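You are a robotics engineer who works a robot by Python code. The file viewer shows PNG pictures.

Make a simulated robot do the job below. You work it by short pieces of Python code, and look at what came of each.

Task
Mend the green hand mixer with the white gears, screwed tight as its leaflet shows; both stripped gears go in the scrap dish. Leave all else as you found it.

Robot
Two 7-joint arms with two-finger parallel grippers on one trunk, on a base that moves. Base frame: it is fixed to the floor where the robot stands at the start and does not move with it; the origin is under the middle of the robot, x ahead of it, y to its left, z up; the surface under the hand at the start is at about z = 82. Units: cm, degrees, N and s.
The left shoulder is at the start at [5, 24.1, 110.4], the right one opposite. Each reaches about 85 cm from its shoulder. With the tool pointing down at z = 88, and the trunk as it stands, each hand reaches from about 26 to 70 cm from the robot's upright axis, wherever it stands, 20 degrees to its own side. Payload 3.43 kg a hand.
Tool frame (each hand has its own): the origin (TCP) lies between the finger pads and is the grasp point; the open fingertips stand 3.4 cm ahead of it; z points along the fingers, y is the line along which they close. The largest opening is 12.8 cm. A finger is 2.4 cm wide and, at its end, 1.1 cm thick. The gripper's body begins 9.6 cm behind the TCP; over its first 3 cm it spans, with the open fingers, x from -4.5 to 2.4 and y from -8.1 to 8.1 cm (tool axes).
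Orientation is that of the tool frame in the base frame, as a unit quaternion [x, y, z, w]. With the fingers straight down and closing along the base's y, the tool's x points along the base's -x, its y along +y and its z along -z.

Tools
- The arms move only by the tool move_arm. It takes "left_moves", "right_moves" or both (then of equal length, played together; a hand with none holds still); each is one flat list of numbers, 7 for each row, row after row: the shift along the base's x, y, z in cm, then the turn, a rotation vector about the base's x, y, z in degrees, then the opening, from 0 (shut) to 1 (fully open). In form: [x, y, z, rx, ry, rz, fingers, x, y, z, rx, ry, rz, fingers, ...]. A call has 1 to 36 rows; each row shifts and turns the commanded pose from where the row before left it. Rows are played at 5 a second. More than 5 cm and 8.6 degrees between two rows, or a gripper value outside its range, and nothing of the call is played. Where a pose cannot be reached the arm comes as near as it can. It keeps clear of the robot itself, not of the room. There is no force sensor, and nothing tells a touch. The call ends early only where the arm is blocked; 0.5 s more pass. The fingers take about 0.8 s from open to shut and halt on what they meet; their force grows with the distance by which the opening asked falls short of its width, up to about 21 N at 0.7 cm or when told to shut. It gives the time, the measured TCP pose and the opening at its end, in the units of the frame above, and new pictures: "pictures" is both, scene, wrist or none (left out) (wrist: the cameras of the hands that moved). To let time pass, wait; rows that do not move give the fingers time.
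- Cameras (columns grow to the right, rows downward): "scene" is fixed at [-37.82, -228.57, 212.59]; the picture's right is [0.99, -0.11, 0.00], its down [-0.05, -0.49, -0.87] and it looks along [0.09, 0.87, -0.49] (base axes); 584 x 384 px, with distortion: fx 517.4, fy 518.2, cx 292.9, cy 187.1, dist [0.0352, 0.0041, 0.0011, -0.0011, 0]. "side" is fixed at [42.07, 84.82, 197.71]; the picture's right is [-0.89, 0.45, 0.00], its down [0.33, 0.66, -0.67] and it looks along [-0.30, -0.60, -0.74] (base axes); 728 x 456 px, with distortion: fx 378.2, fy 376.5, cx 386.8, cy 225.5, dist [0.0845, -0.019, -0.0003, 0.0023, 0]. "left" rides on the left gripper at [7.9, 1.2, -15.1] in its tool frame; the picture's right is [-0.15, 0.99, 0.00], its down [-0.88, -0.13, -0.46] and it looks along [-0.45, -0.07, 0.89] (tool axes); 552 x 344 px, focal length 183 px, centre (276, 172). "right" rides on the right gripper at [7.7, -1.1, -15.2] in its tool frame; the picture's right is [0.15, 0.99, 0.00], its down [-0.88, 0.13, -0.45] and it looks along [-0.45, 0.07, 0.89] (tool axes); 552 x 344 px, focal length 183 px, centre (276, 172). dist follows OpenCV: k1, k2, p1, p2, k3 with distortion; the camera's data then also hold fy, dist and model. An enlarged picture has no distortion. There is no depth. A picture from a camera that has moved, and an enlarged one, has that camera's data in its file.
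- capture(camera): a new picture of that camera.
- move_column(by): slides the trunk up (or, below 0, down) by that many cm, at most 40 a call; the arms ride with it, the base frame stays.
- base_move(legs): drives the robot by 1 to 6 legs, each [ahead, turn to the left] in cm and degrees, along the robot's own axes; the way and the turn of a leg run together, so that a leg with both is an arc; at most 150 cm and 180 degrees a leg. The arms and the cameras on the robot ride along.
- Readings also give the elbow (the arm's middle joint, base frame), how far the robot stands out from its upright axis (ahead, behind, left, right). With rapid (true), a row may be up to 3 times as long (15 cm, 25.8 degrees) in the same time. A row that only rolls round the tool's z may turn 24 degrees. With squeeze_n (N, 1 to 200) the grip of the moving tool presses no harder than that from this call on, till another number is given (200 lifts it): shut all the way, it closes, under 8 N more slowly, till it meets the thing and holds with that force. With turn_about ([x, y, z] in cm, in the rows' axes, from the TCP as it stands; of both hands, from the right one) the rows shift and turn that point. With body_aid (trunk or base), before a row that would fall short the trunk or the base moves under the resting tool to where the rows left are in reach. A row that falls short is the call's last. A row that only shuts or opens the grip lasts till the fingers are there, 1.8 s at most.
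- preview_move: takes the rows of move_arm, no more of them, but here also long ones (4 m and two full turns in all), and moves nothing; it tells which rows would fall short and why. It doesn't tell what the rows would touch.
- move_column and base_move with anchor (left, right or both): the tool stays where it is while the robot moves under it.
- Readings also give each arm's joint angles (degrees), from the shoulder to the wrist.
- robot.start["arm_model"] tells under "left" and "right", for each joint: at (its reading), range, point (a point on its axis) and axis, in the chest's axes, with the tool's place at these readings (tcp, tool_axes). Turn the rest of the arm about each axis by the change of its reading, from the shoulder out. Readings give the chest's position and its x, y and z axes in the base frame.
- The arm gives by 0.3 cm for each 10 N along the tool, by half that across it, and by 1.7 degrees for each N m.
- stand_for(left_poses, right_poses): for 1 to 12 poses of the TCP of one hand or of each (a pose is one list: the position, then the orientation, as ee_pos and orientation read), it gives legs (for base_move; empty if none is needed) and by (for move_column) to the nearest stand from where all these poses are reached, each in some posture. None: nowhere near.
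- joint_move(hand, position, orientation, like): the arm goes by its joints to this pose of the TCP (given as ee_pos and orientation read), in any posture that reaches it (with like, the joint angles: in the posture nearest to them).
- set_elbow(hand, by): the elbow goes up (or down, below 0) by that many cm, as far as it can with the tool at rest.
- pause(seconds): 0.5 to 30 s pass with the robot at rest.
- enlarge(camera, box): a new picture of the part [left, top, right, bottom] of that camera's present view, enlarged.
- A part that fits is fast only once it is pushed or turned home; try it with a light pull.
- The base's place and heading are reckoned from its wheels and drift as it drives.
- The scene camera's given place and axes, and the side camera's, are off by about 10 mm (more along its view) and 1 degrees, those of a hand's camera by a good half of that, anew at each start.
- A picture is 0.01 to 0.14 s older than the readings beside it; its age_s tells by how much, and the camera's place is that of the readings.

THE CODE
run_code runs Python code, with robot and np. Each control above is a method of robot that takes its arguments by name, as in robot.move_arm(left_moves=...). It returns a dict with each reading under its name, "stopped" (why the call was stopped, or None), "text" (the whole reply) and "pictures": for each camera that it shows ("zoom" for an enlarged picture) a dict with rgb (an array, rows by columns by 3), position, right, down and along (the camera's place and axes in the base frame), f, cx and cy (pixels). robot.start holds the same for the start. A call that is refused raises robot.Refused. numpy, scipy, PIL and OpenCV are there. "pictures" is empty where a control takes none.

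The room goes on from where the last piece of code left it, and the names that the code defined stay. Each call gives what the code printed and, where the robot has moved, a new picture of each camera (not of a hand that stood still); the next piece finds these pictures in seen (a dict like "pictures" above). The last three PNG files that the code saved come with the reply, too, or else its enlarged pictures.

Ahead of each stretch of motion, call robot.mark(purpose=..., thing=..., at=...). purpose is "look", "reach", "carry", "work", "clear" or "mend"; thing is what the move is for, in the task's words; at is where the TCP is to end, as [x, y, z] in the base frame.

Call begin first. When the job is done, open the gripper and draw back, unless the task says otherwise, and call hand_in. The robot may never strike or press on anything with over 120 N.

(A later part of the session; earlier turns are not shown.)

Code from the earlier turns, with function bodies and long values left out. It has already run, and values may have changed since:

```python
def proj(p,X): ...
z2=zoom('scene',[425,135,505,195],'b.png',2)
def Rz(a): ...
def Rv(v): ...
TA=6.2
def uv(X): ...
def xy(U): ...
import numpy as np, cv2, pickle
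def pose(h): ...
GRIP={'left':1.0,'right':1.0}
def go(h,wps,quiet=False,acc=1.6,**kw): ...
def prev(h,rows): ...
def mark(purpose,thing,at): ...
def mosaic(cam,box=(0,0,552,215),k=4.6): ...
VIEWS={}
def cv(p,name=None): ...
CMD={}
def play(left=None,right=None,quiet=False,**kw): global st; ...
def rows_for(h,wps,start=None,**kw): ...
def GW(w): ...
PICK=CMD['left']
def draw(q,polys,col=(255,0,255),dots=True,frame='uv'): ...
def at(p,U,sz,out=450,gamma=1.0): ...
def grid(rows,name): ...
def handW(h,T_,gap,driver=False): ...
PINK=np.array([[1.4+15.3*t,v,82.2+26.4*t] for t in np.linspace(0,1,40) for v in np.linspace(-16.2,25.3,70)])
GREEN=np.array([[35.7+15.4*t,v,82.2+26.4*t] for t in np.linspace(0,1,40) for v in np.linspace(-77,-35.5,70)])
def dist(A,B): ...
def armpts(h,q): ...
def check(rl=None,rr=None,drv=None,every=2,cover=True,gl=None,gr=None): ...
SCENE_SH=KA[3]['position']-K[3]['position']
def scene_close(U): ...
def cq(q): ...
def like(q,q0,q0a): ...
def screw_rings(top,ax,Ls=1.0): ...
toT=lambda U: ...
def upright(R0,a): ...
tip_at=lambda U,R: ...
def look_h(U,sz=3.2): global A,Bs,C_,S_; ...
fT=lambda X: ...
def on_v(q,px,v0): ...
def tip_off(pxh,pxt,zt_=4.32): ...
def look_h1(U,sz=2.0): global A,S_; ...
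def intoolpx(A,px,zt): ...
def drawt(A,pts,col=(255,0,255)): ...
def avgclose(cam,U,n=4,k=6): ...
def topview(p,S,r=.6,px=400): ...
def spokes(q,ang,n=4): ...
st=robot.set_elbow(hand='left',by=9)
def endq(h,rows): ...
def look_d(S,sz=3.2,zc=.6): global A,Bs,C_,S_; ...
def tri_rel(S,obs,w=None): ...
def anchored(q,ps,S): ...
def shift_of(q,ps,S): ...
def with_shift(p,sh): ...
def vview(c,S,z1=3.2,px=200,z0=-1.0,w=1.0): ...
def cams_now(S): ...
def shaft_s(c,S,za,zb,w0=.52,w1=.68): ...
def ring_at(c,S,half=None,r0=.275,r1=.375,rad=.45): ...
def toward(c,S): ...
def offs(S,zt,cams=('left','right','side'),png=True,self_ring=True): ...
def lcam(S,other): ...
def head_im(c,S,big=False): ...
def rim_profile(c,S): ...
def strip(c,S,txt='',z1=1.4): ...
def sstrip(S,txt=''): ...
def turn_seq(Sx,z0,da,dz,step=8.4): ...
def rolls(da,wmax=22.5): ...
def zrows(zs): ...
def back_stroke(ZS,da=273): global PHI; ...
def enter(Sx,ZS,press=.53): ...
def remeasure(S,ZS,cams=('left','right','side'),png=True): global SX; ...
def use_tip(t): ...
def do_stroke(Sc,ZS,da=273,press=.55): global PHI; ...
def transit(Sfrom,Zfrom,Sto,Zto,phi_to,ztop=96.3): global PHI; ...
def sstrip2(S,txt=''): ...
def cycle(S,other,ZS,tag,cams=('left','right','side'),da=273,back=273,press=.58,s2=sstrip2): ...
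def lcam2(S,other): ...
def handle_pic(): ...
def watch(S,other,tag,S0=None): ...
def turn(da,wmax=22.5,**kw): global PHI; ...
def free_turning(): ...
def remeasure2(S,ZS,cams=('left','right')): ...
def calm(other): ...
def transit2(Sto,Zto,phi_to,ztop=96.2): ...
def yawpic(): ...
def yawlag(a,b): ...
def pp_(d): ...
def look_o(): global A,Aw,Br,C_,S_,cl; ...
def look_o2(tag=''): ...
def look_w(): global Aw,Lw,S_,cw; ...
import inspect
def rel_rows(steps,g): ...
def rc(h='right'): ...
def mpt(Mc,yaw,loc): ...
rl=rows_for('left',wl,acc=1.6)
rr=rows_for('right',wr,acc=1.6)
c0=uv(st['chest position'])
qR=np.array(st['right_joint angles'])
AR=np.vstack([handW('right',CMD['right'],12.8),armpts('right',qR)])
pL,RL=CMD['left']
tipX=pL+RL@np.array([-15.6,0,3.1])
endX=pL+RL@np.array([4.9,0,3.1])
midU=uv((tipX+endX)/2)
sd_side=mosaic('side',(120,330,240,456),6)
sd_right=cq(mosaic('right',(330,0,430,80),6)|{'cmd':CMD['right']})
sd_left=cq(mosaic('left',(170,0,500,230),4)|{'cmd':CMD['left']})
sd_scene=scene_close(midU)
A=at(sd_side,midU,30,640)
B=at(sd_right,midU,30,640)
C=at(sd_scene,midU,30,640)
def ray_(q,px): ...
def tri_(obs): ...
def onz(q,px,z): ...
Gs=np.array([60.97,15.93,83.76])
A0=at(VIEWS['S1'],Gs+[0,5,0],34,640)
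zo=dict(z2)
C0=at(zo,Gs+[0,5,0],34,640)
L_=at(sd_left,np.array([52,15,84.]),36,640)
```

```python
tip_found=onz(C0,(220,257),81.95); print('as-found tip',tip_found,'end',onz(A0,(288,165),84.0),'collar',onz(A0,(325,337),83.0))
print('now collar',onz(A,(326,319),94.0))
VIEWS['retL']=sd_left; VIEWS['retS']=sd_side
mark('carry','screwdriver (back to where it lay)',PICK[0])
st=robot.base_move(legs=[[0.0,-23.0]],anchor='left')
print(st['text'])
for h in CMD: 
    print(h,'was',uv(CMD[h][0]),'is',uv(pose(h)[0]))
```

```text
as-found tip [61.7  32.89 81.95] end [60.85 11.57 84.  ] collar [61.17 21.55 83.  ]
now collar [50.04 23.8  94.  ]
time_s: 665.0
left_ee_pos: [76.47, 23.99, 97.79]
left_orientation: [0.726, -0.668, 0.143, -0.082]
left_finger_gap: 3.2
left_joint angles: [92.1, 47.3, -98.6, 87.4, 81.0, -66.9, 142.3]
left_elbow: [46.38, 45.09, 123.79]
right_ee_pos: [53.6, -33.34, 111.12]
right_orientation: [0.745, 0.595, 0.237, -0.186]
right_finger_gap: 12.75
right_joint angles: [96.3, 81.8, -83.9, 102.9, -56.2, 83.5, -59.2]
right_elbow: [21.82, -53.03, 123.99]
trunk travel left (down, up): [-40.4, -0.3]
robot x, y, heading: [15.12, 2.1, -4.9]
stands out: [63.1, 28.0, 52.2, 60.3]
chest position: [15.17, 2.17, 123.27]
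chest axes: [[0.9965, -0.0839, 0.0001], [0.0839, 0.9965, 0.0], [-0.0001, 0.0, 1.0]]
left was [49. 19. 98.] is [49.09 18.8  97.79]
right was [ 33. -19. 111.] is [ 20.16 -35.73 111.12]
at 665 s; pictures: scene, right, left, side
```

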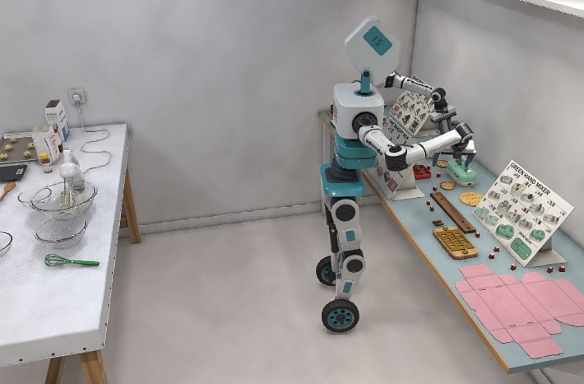

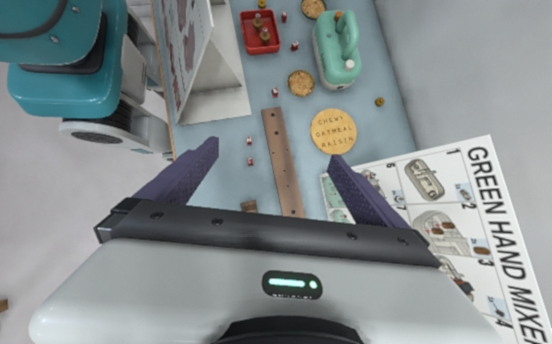

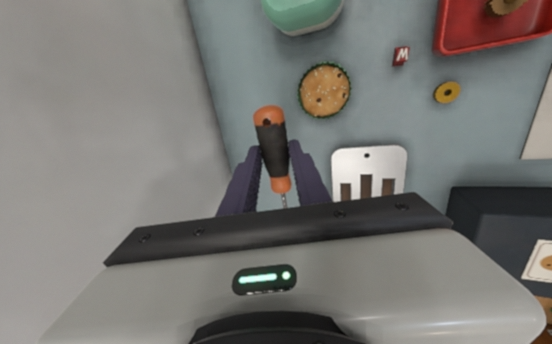

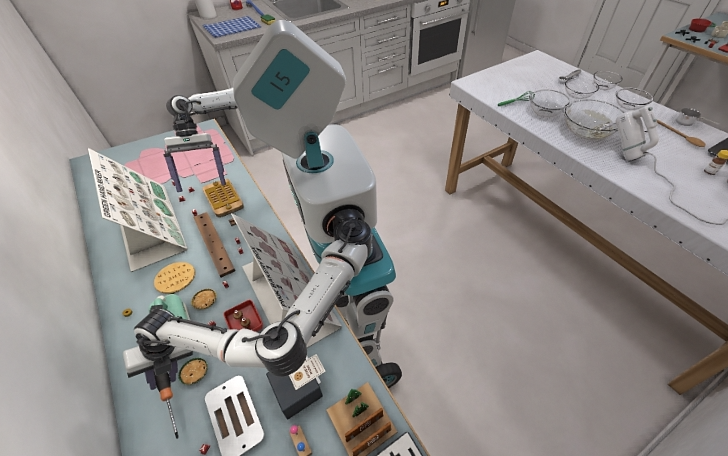

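```python
for h in CMD: CMD[h]=pose(h)
s2=mosaic('side',(120,330,240,456),6); A2=at(s2,midU,30,640)
def shift_px(a,b,box):
    x0,y0,x1,y1=box; ga=cv2.cvtColor(a['rgb'],cv2.COLOR_RGB2GRAY); gb=cv2.cvtColor(b['rgb'],cv2.COLOR_RGB2GRAY)
    R=cv2.matchTemplate(gb,ga[y0:y1,x0:x1],cv2.TM_CCOEFF_NORMED); _,m,_,l=cv2.minMaxLoc(R); return l[0]-x0,l[1]-y0,round(m,2)
print('tip px shift',shift_px(A,A2,(350,470,410,545)),'(21 px/cm)')
RP=Rv(Rz(TA)@np.array([1.8,0,0]))@PICK[1]
pP=xy((60.1,17.2,86.5))
w=[dict(p=xy((58.3,17.4,93.0)),R=RP,b=3),dict(p=pP+[0,0,1.3],R=RP,v=2.5)]
rl=rows_for('left',w,acc=1.6)
full=rows_for('left',w[:1]+[dict(p=pP-[0,0,.2],R=RP)],acc=1.6); prev('left',full)
q=check(rl,None,None,2,gl=3.2)
print('max u of hand at place',handW('left',(pP,RP),4.4)[:,0].max())
```

```text
tip px shift (1, 2, 0.99) (21 px/cm)
every row is in reach
0 L [50. 19. 97.] R [ 20. -36. 111.] L-R 43.6 leaflets 14.1 14.5 mixer 12.9 32.4 q7 141 -59
2 L [55. 18. 95.] R [ 20. -36. 111.] L-R 43.1 leaflets 11.4 14.5 mixer 11.9 32.4 q7 132 -59
4 L [59. 17. 91.] R [ 20. -36. 111.] L-R 42.7 leaflets 7.8 14.5 mixer 12.2 32.4 q7 122 -59
6 L [60. 17. 88.] R [ 20. -36. 111.] L-R 42.6 leaflets 5.5 14.5 mixer 11.9 32.4 q7 116 -59
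max u of hand at place 64.35452483921814
at 665 s; pictures: scene, side, 3474_zoom.png, 3475_zoom.png
```

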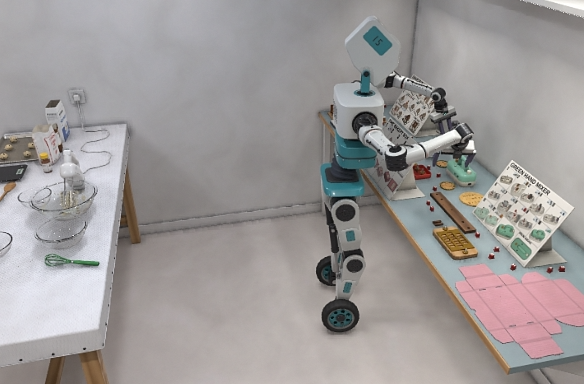

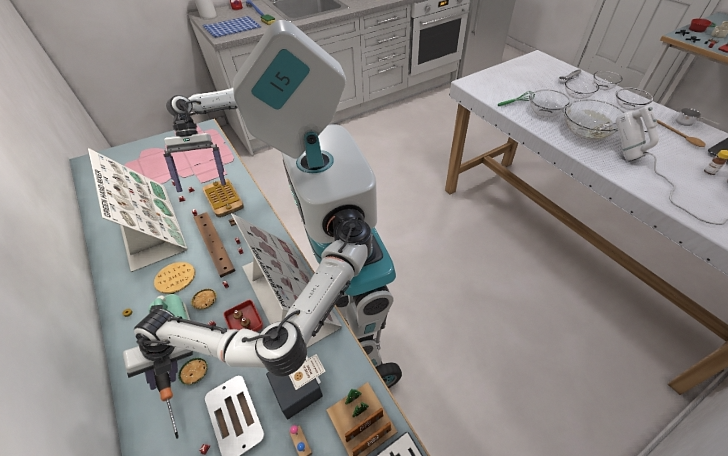

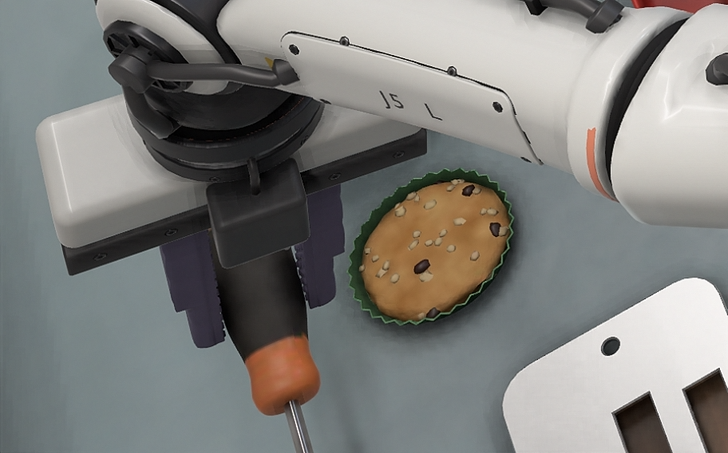

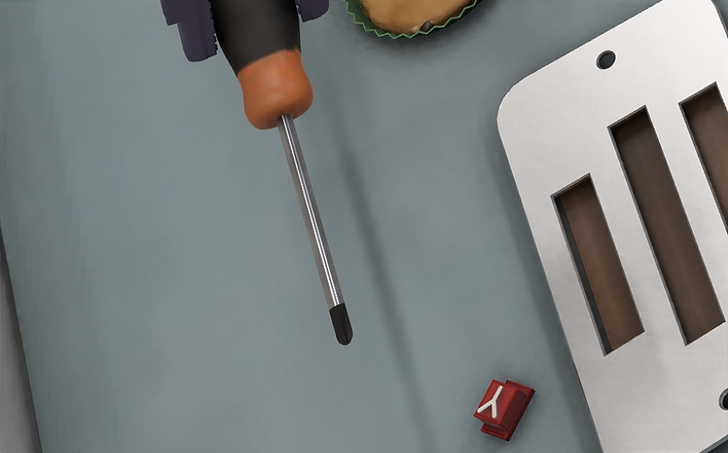

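```python
pP=xy((59.7,17.2,86.5))
w=[dict(p=xy((58.0,17.4,93.0)),R=RP,b=3),dict(p=pP+[0,0,1.2],R=RP,v=2.5)]
mark('carry','screwdriver (back to where it lay)',pP)
go('left',w)
pL,RL=pose('left'); midU=np.array([61,22,83.5])
s3=mosaic('side',(110,325,230,456),6); A3=at(s3,Gs+[0,5,0],34,640); C3=at(scene_close(Gs+[0,5,0]),Gs+[0,5,0],34,640)
l3=cq(mosaic('left',(170,0,400,230),5)|{'cmd':CMD['left']}); L3=at(l3,np.array([59,15,83.]),22,640)
grid([[A0,C0],[A3,C3,L3]],'/workdir/a.png')
```

```text
left cmd [59.7 17.2 87.7] read-cmd [-0.02 -0.14  0.15] [-0.3  -0.06  0.04] gap 3.2 q [79, 22, -94, 38, 85, -59, 118] elb [ 25.  31. 117.]
t 667.4 chest [-14.19   3.73 123.27]
at 667 s; pictures: scene, left, side, a.png
```

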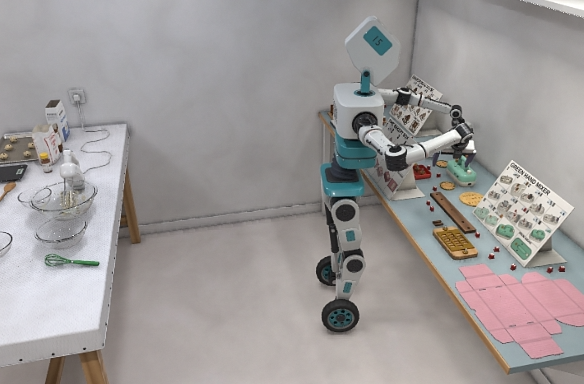

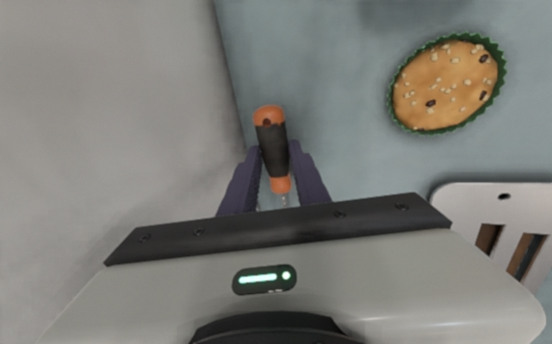

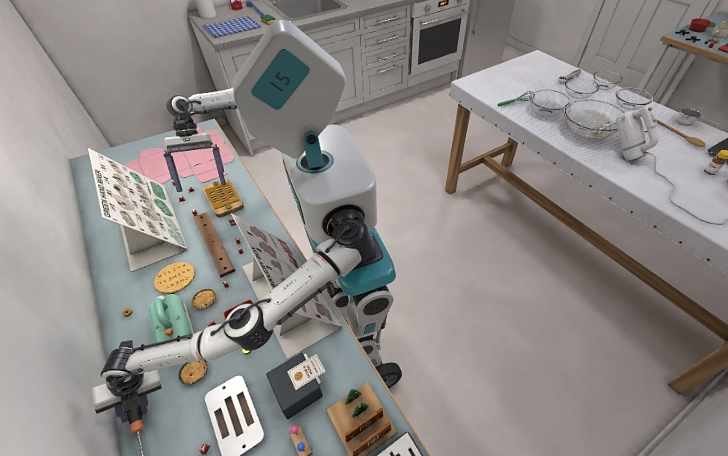

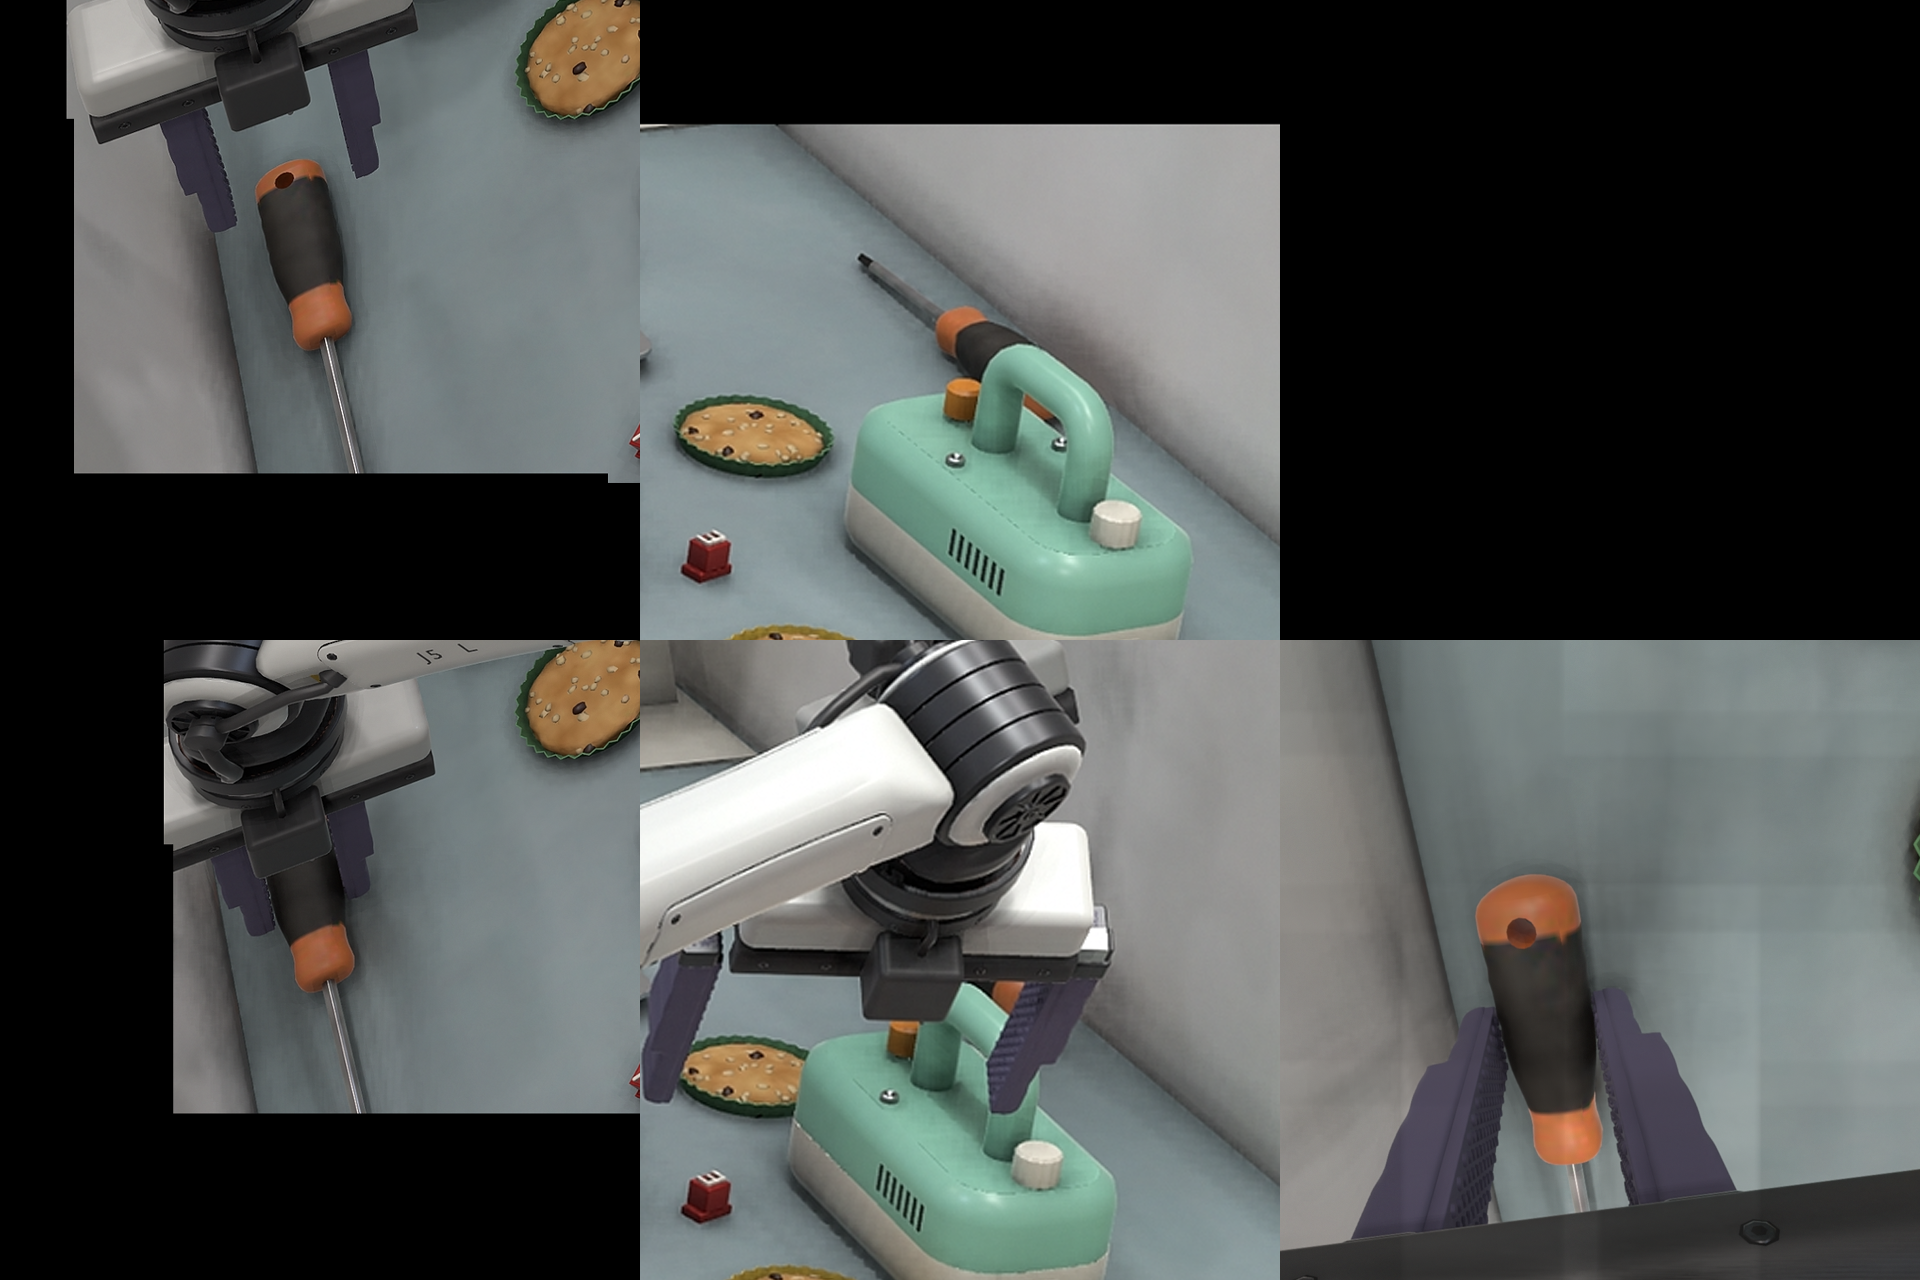

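```python
play(left=rel_rows([(0,0,-0.45),(0,0,-0.5),(0,0,-0.3)],0.0))
s3=mosaic('side',(110,325,230,456),6); A3=at(s3,Gs+[0,3,0],22,640)
l3=cq(mosaic('left',(200,60,350,220),6)|{'cmd':CMD['left']}); L3=at(l3,np.array([60.5,16,83.]),16,640)
A0b=at(VIEWS['S1'],Gs+[0,3,0],22,640)
grid([[A0b,A3,L3]],'/workdir/a.png')
print('fingertip low z (open 4.2)',handW('left',pose('left'),4.2)[:,2].min())
```

```text
left cmd [59.7  17.2  86.45] read-cmd [ 0.08 -0.2   0.46] [-0.34  0.02 -0.21] gap 3.2 q [77, 21, -93, 36, 85, -58, 116] elb [ 26.  30. 117.]
t 668.3 chest [-14.18   3.72 123.27] 
fingertip low z (open 4.2) 82.51603982703368
at 668 s; pictures: scene, left, side, a.png
```

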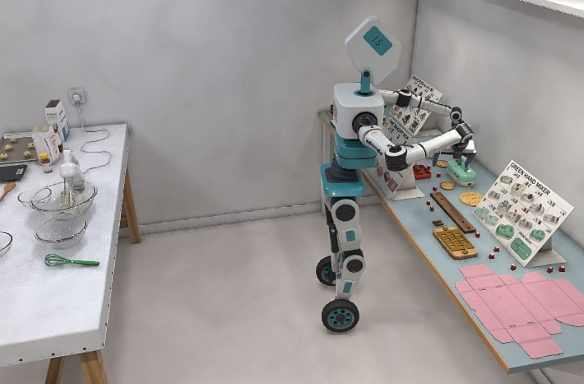

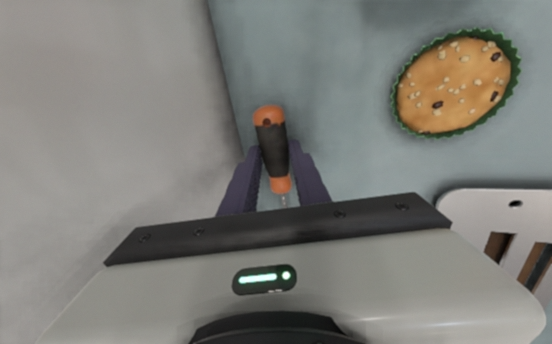

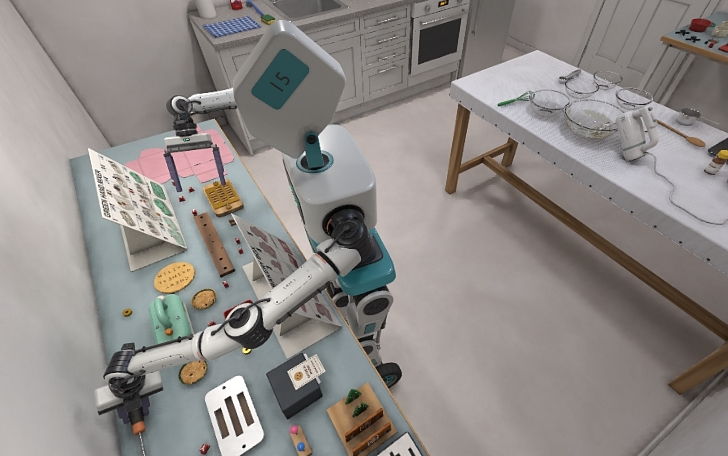

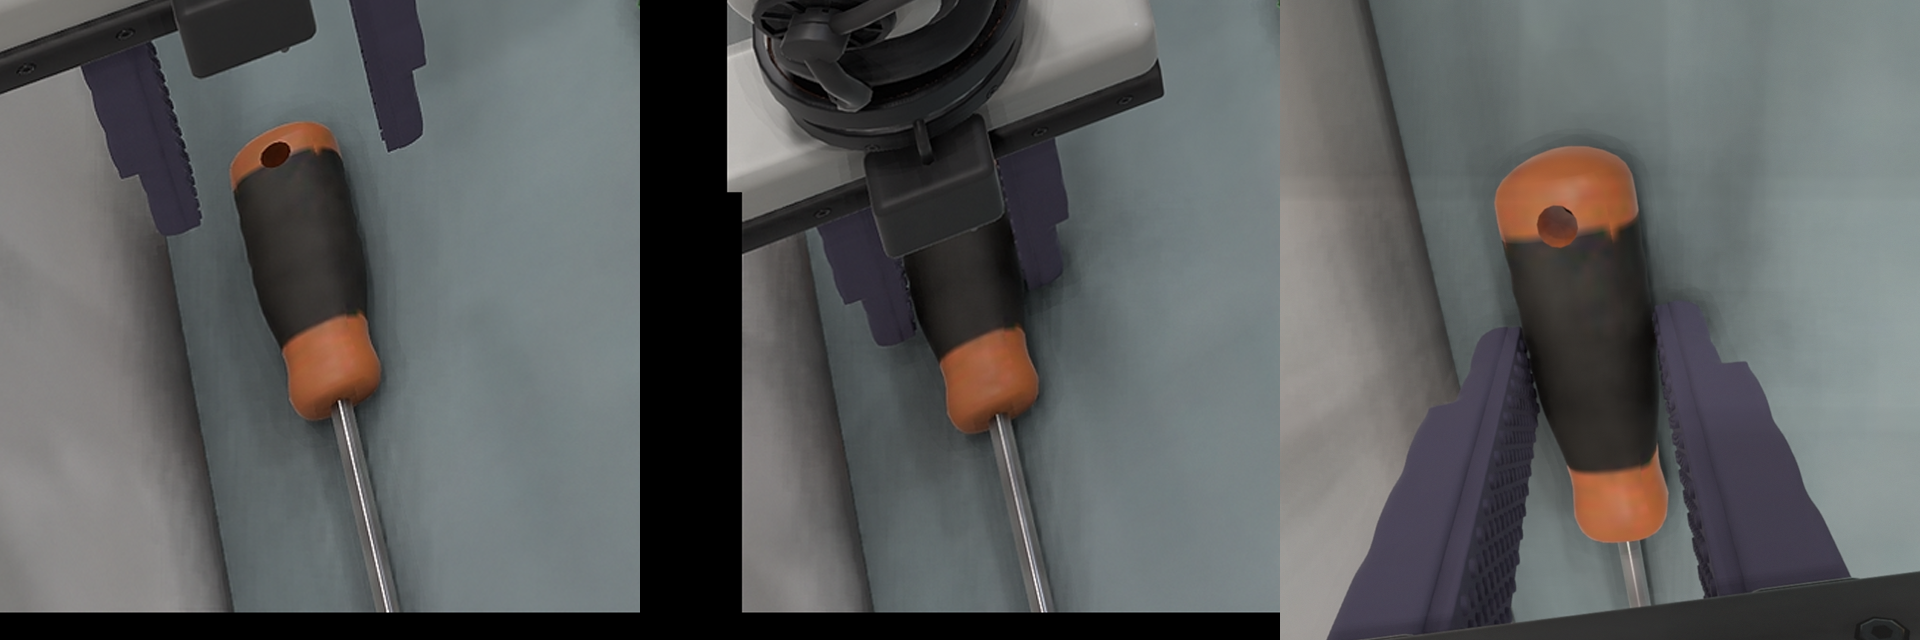

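```python
p0,R0=CMD['left']; g1=GW(4.4)
p1=p0+[0,0,.2]
pend=xy((48,21,104))
w=[dict(p=p1-R0[:,2]*5.0,R=R0,g=g1,b=2,v=3),dict(p=xy((55,18.5,97)),R=R0,g=g1,b=3),dict(p=pend,R=R0,g=1.0)]
GRIP_=GRIP['left']; GRIP['left']=g1
rl=rows_for('left',w,start=(p1,R0),acc=1.6); GRIP['left']=GRIP_
r0=np.array([[0,0,.2,0,0,0,0.0],[0,0,0,0,0,0,g1]])
prev('left',np.vstack([r0,rl])); check(np.vstack([r0,rl]),None,None,3,gl=3.2)
print(rl.round(1))
mark('clear','screwdriver',pend)
play(left=np.vstack([r0,rl]))
s3=mosaic('side',(110,325,230,456),6); A3=at(s3,Gs+[0,5,0],34,640)
l3=cq(mosaic('left',(60,0,420,230),4)|{'cmd':CMD['left']}); L3=at(l3,np.array([56,14,83.]),44,640)
grid([[A0,A3,L3]],'/workdir/a.png')
```

```text
every row is in reach
0 L [60. 17. 87.] R [ 20. -36. 111.] L-R 42.6 leaflets 4.9 14.5 mixer 11.0 32.4 q7 116 -59
3 L [59. 17. 90.] R [ 20. -36. 111.] L-R 42.8 leaflets 7.4 14.5 mixer 12.0 32.4 q7 123 -59
6 L [53. 19. 99.] R [ 20. -36. 111.] L-R 43.3 leaflets 13.2 14.5 mixer 13.6 32.4 q7 135 -59
9 L [ 48.  21. 104.] R [ 20. -36. 111.] L-R 43.9 leaflets 15.9 14.5 mixer 17.4 32.4 q7 141 -59
[[-0.3  0.   1.   0.   0.   0.   0.3]
 [-0.8  0.1  2.3  0.   0.   0.   0.3]
 [-1.3  0.2  3.   0.   0.   0.   0.3]
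 [-2.   0.4  3.3  0.   0.   0.   1. ]
 [-2.5  0.6  2.9  0.   0.   0.   1. ]
 [-2.6  0.6  2.5  0.   0.   0.   1. ]
 [-1.7  0.4  1.7  0.   0.   0.   1. ]
 [-0.8  0.2  0.7  0.   0.   0.   1. ]]
left cmd [ 48.  21. 104.] read-cmd [0.1  0.08 0.26] [-0.01 -0.41  0.1 ] gap 12.76 q [98, 51, -96, 91, 84, -76, 141] elb [ 20.  45. 126.]
t 671.1 chest [-14.21   3.74 123.27]
at 671 s; pictures: scene, left, side, a.png
```

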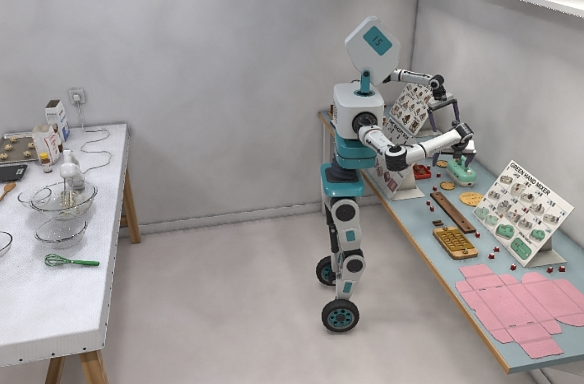

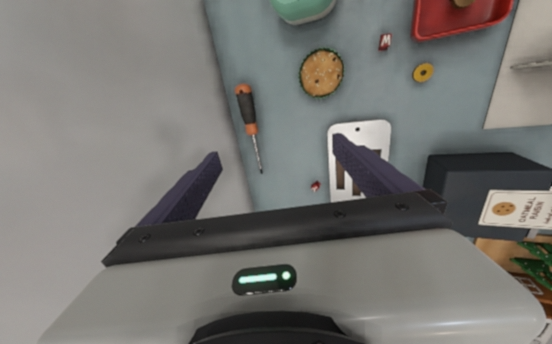

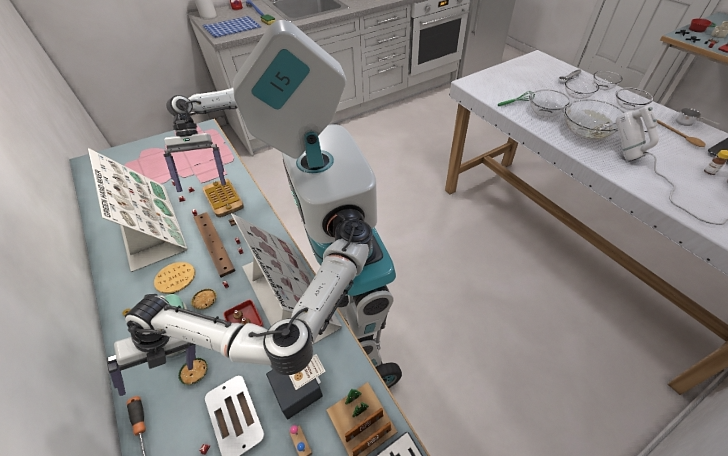

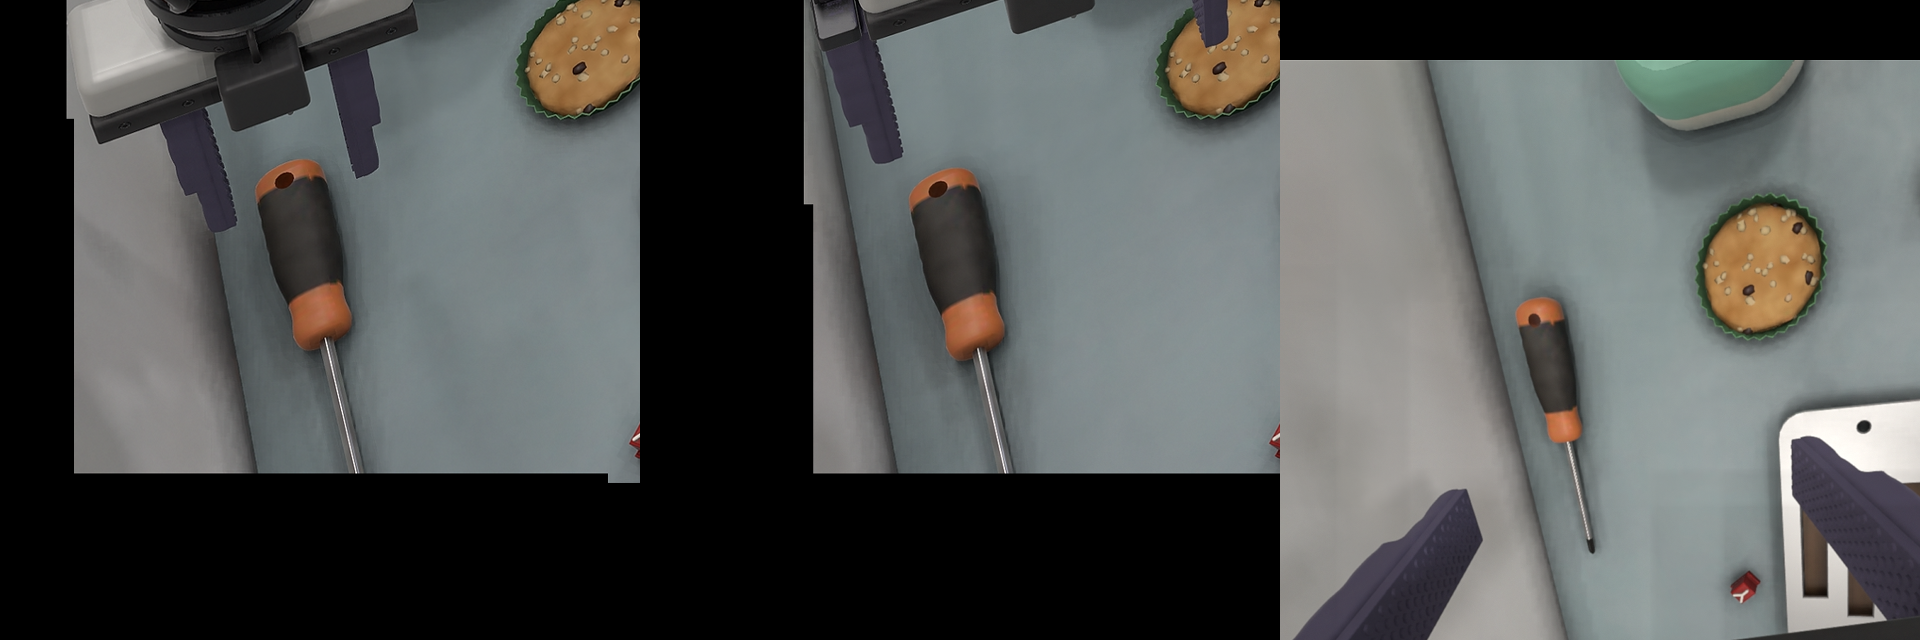

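```python
s0=robot.start['pictures']
sn=robot.capture(camera='side')['pictures']['side']; cn=robot.capture(camera='scene')['pictures']['scene']
def crop(p,b,k): 
    x0,y0,x1,y1=b; return {'rgb':cv2.resize(p['rgb'][y0:y1,x0:x1],None,fx=k,fy=k,interpolation=cv2.INTER_CUBIC)}
grid([[crop(s0['side'],(60,110,440,456),2.6),crop(sn,(60,110,440,456),2.6)]],'/workdir/a.png')
grid([[crop(s0['scene'],(310,70,584,384),3.5),crop(cn,(310,70,584,384),3.5)]],'/workdir/b.png')
rr_=cq(mosaic('right',(225,0,425,130),6)|{'cmd':CMD['right']})
im=rr_['rgb']; print(im.shape)
grid([[{'rgb':im}]],'/workdir/c.png')
```

```text
(781, 1206, 3)
at 671 s; pictures: a.png, b.png, c.png
```

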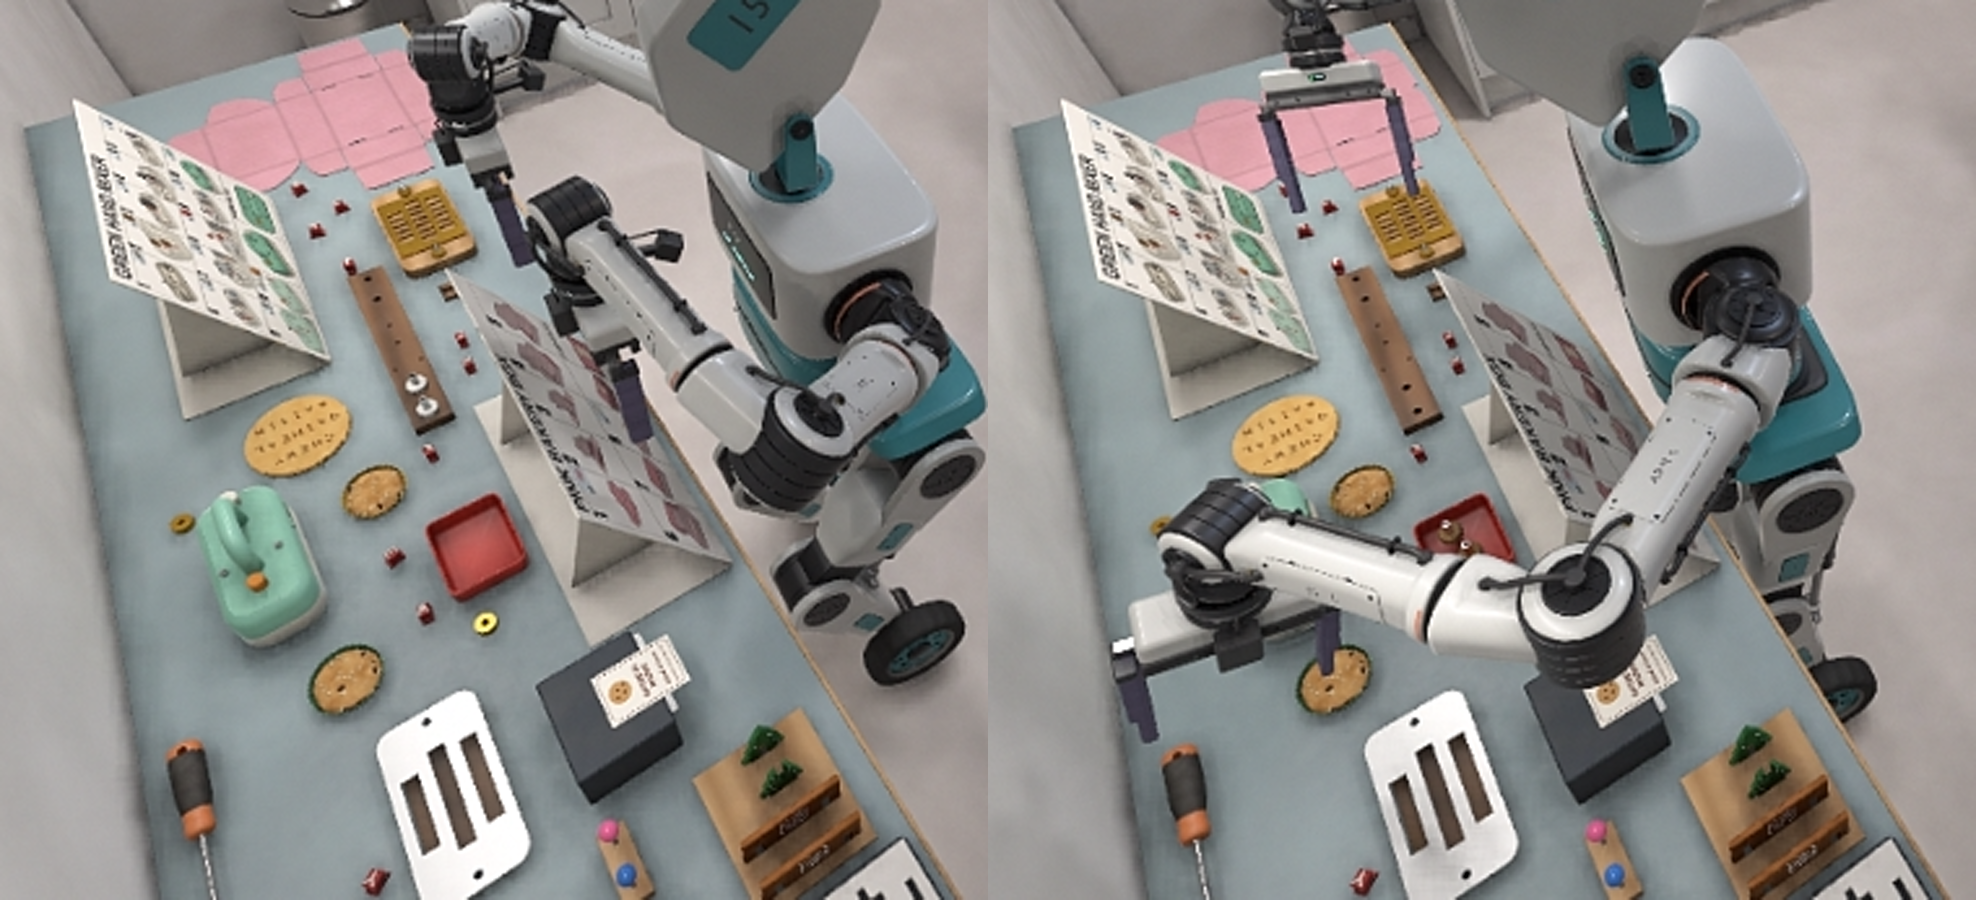

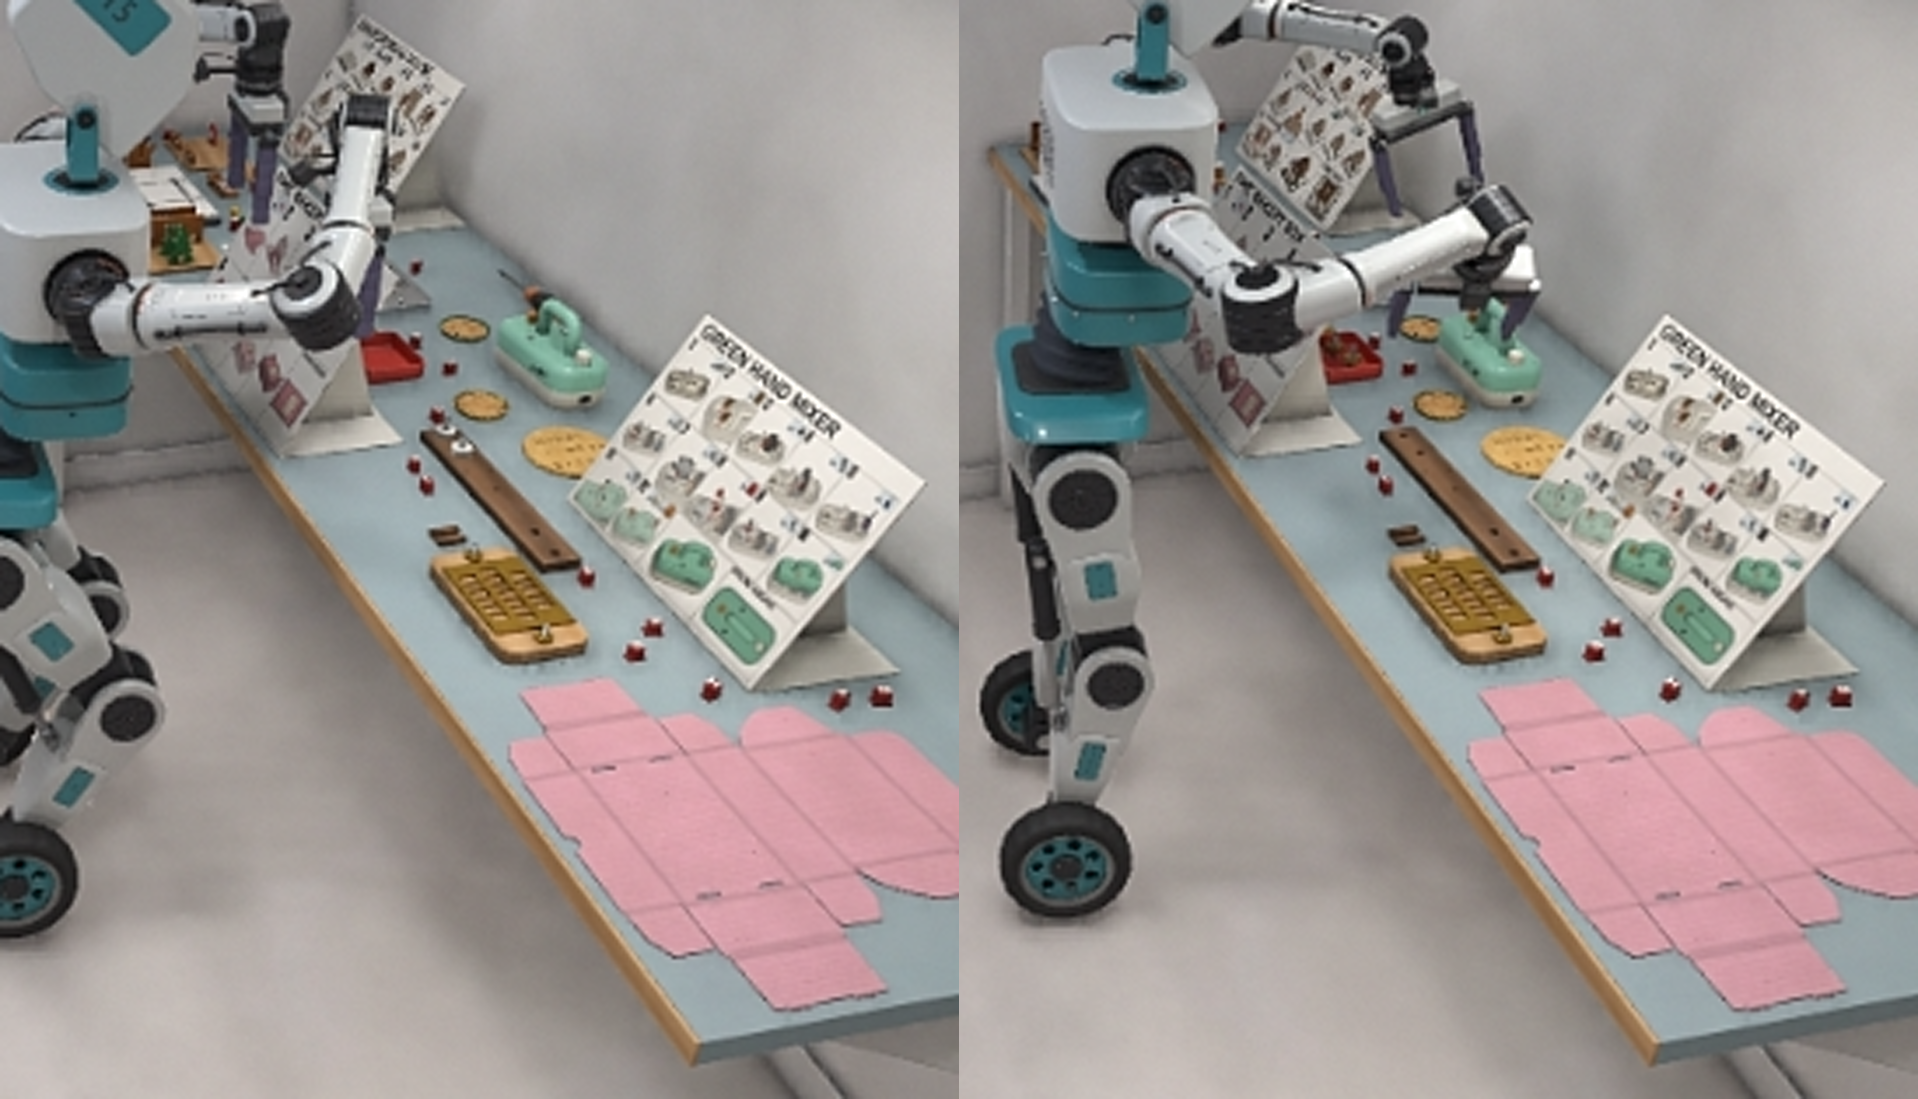

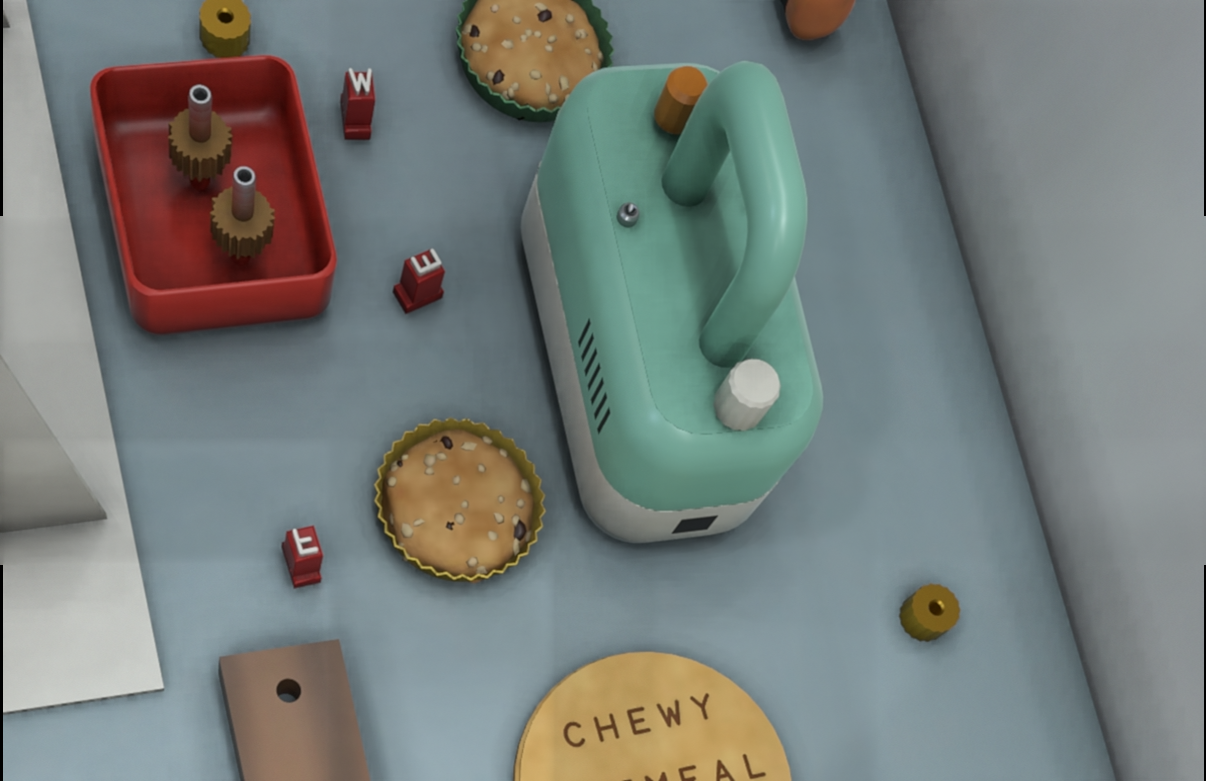

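Request:
hand_in()

```text
Handed in.
```

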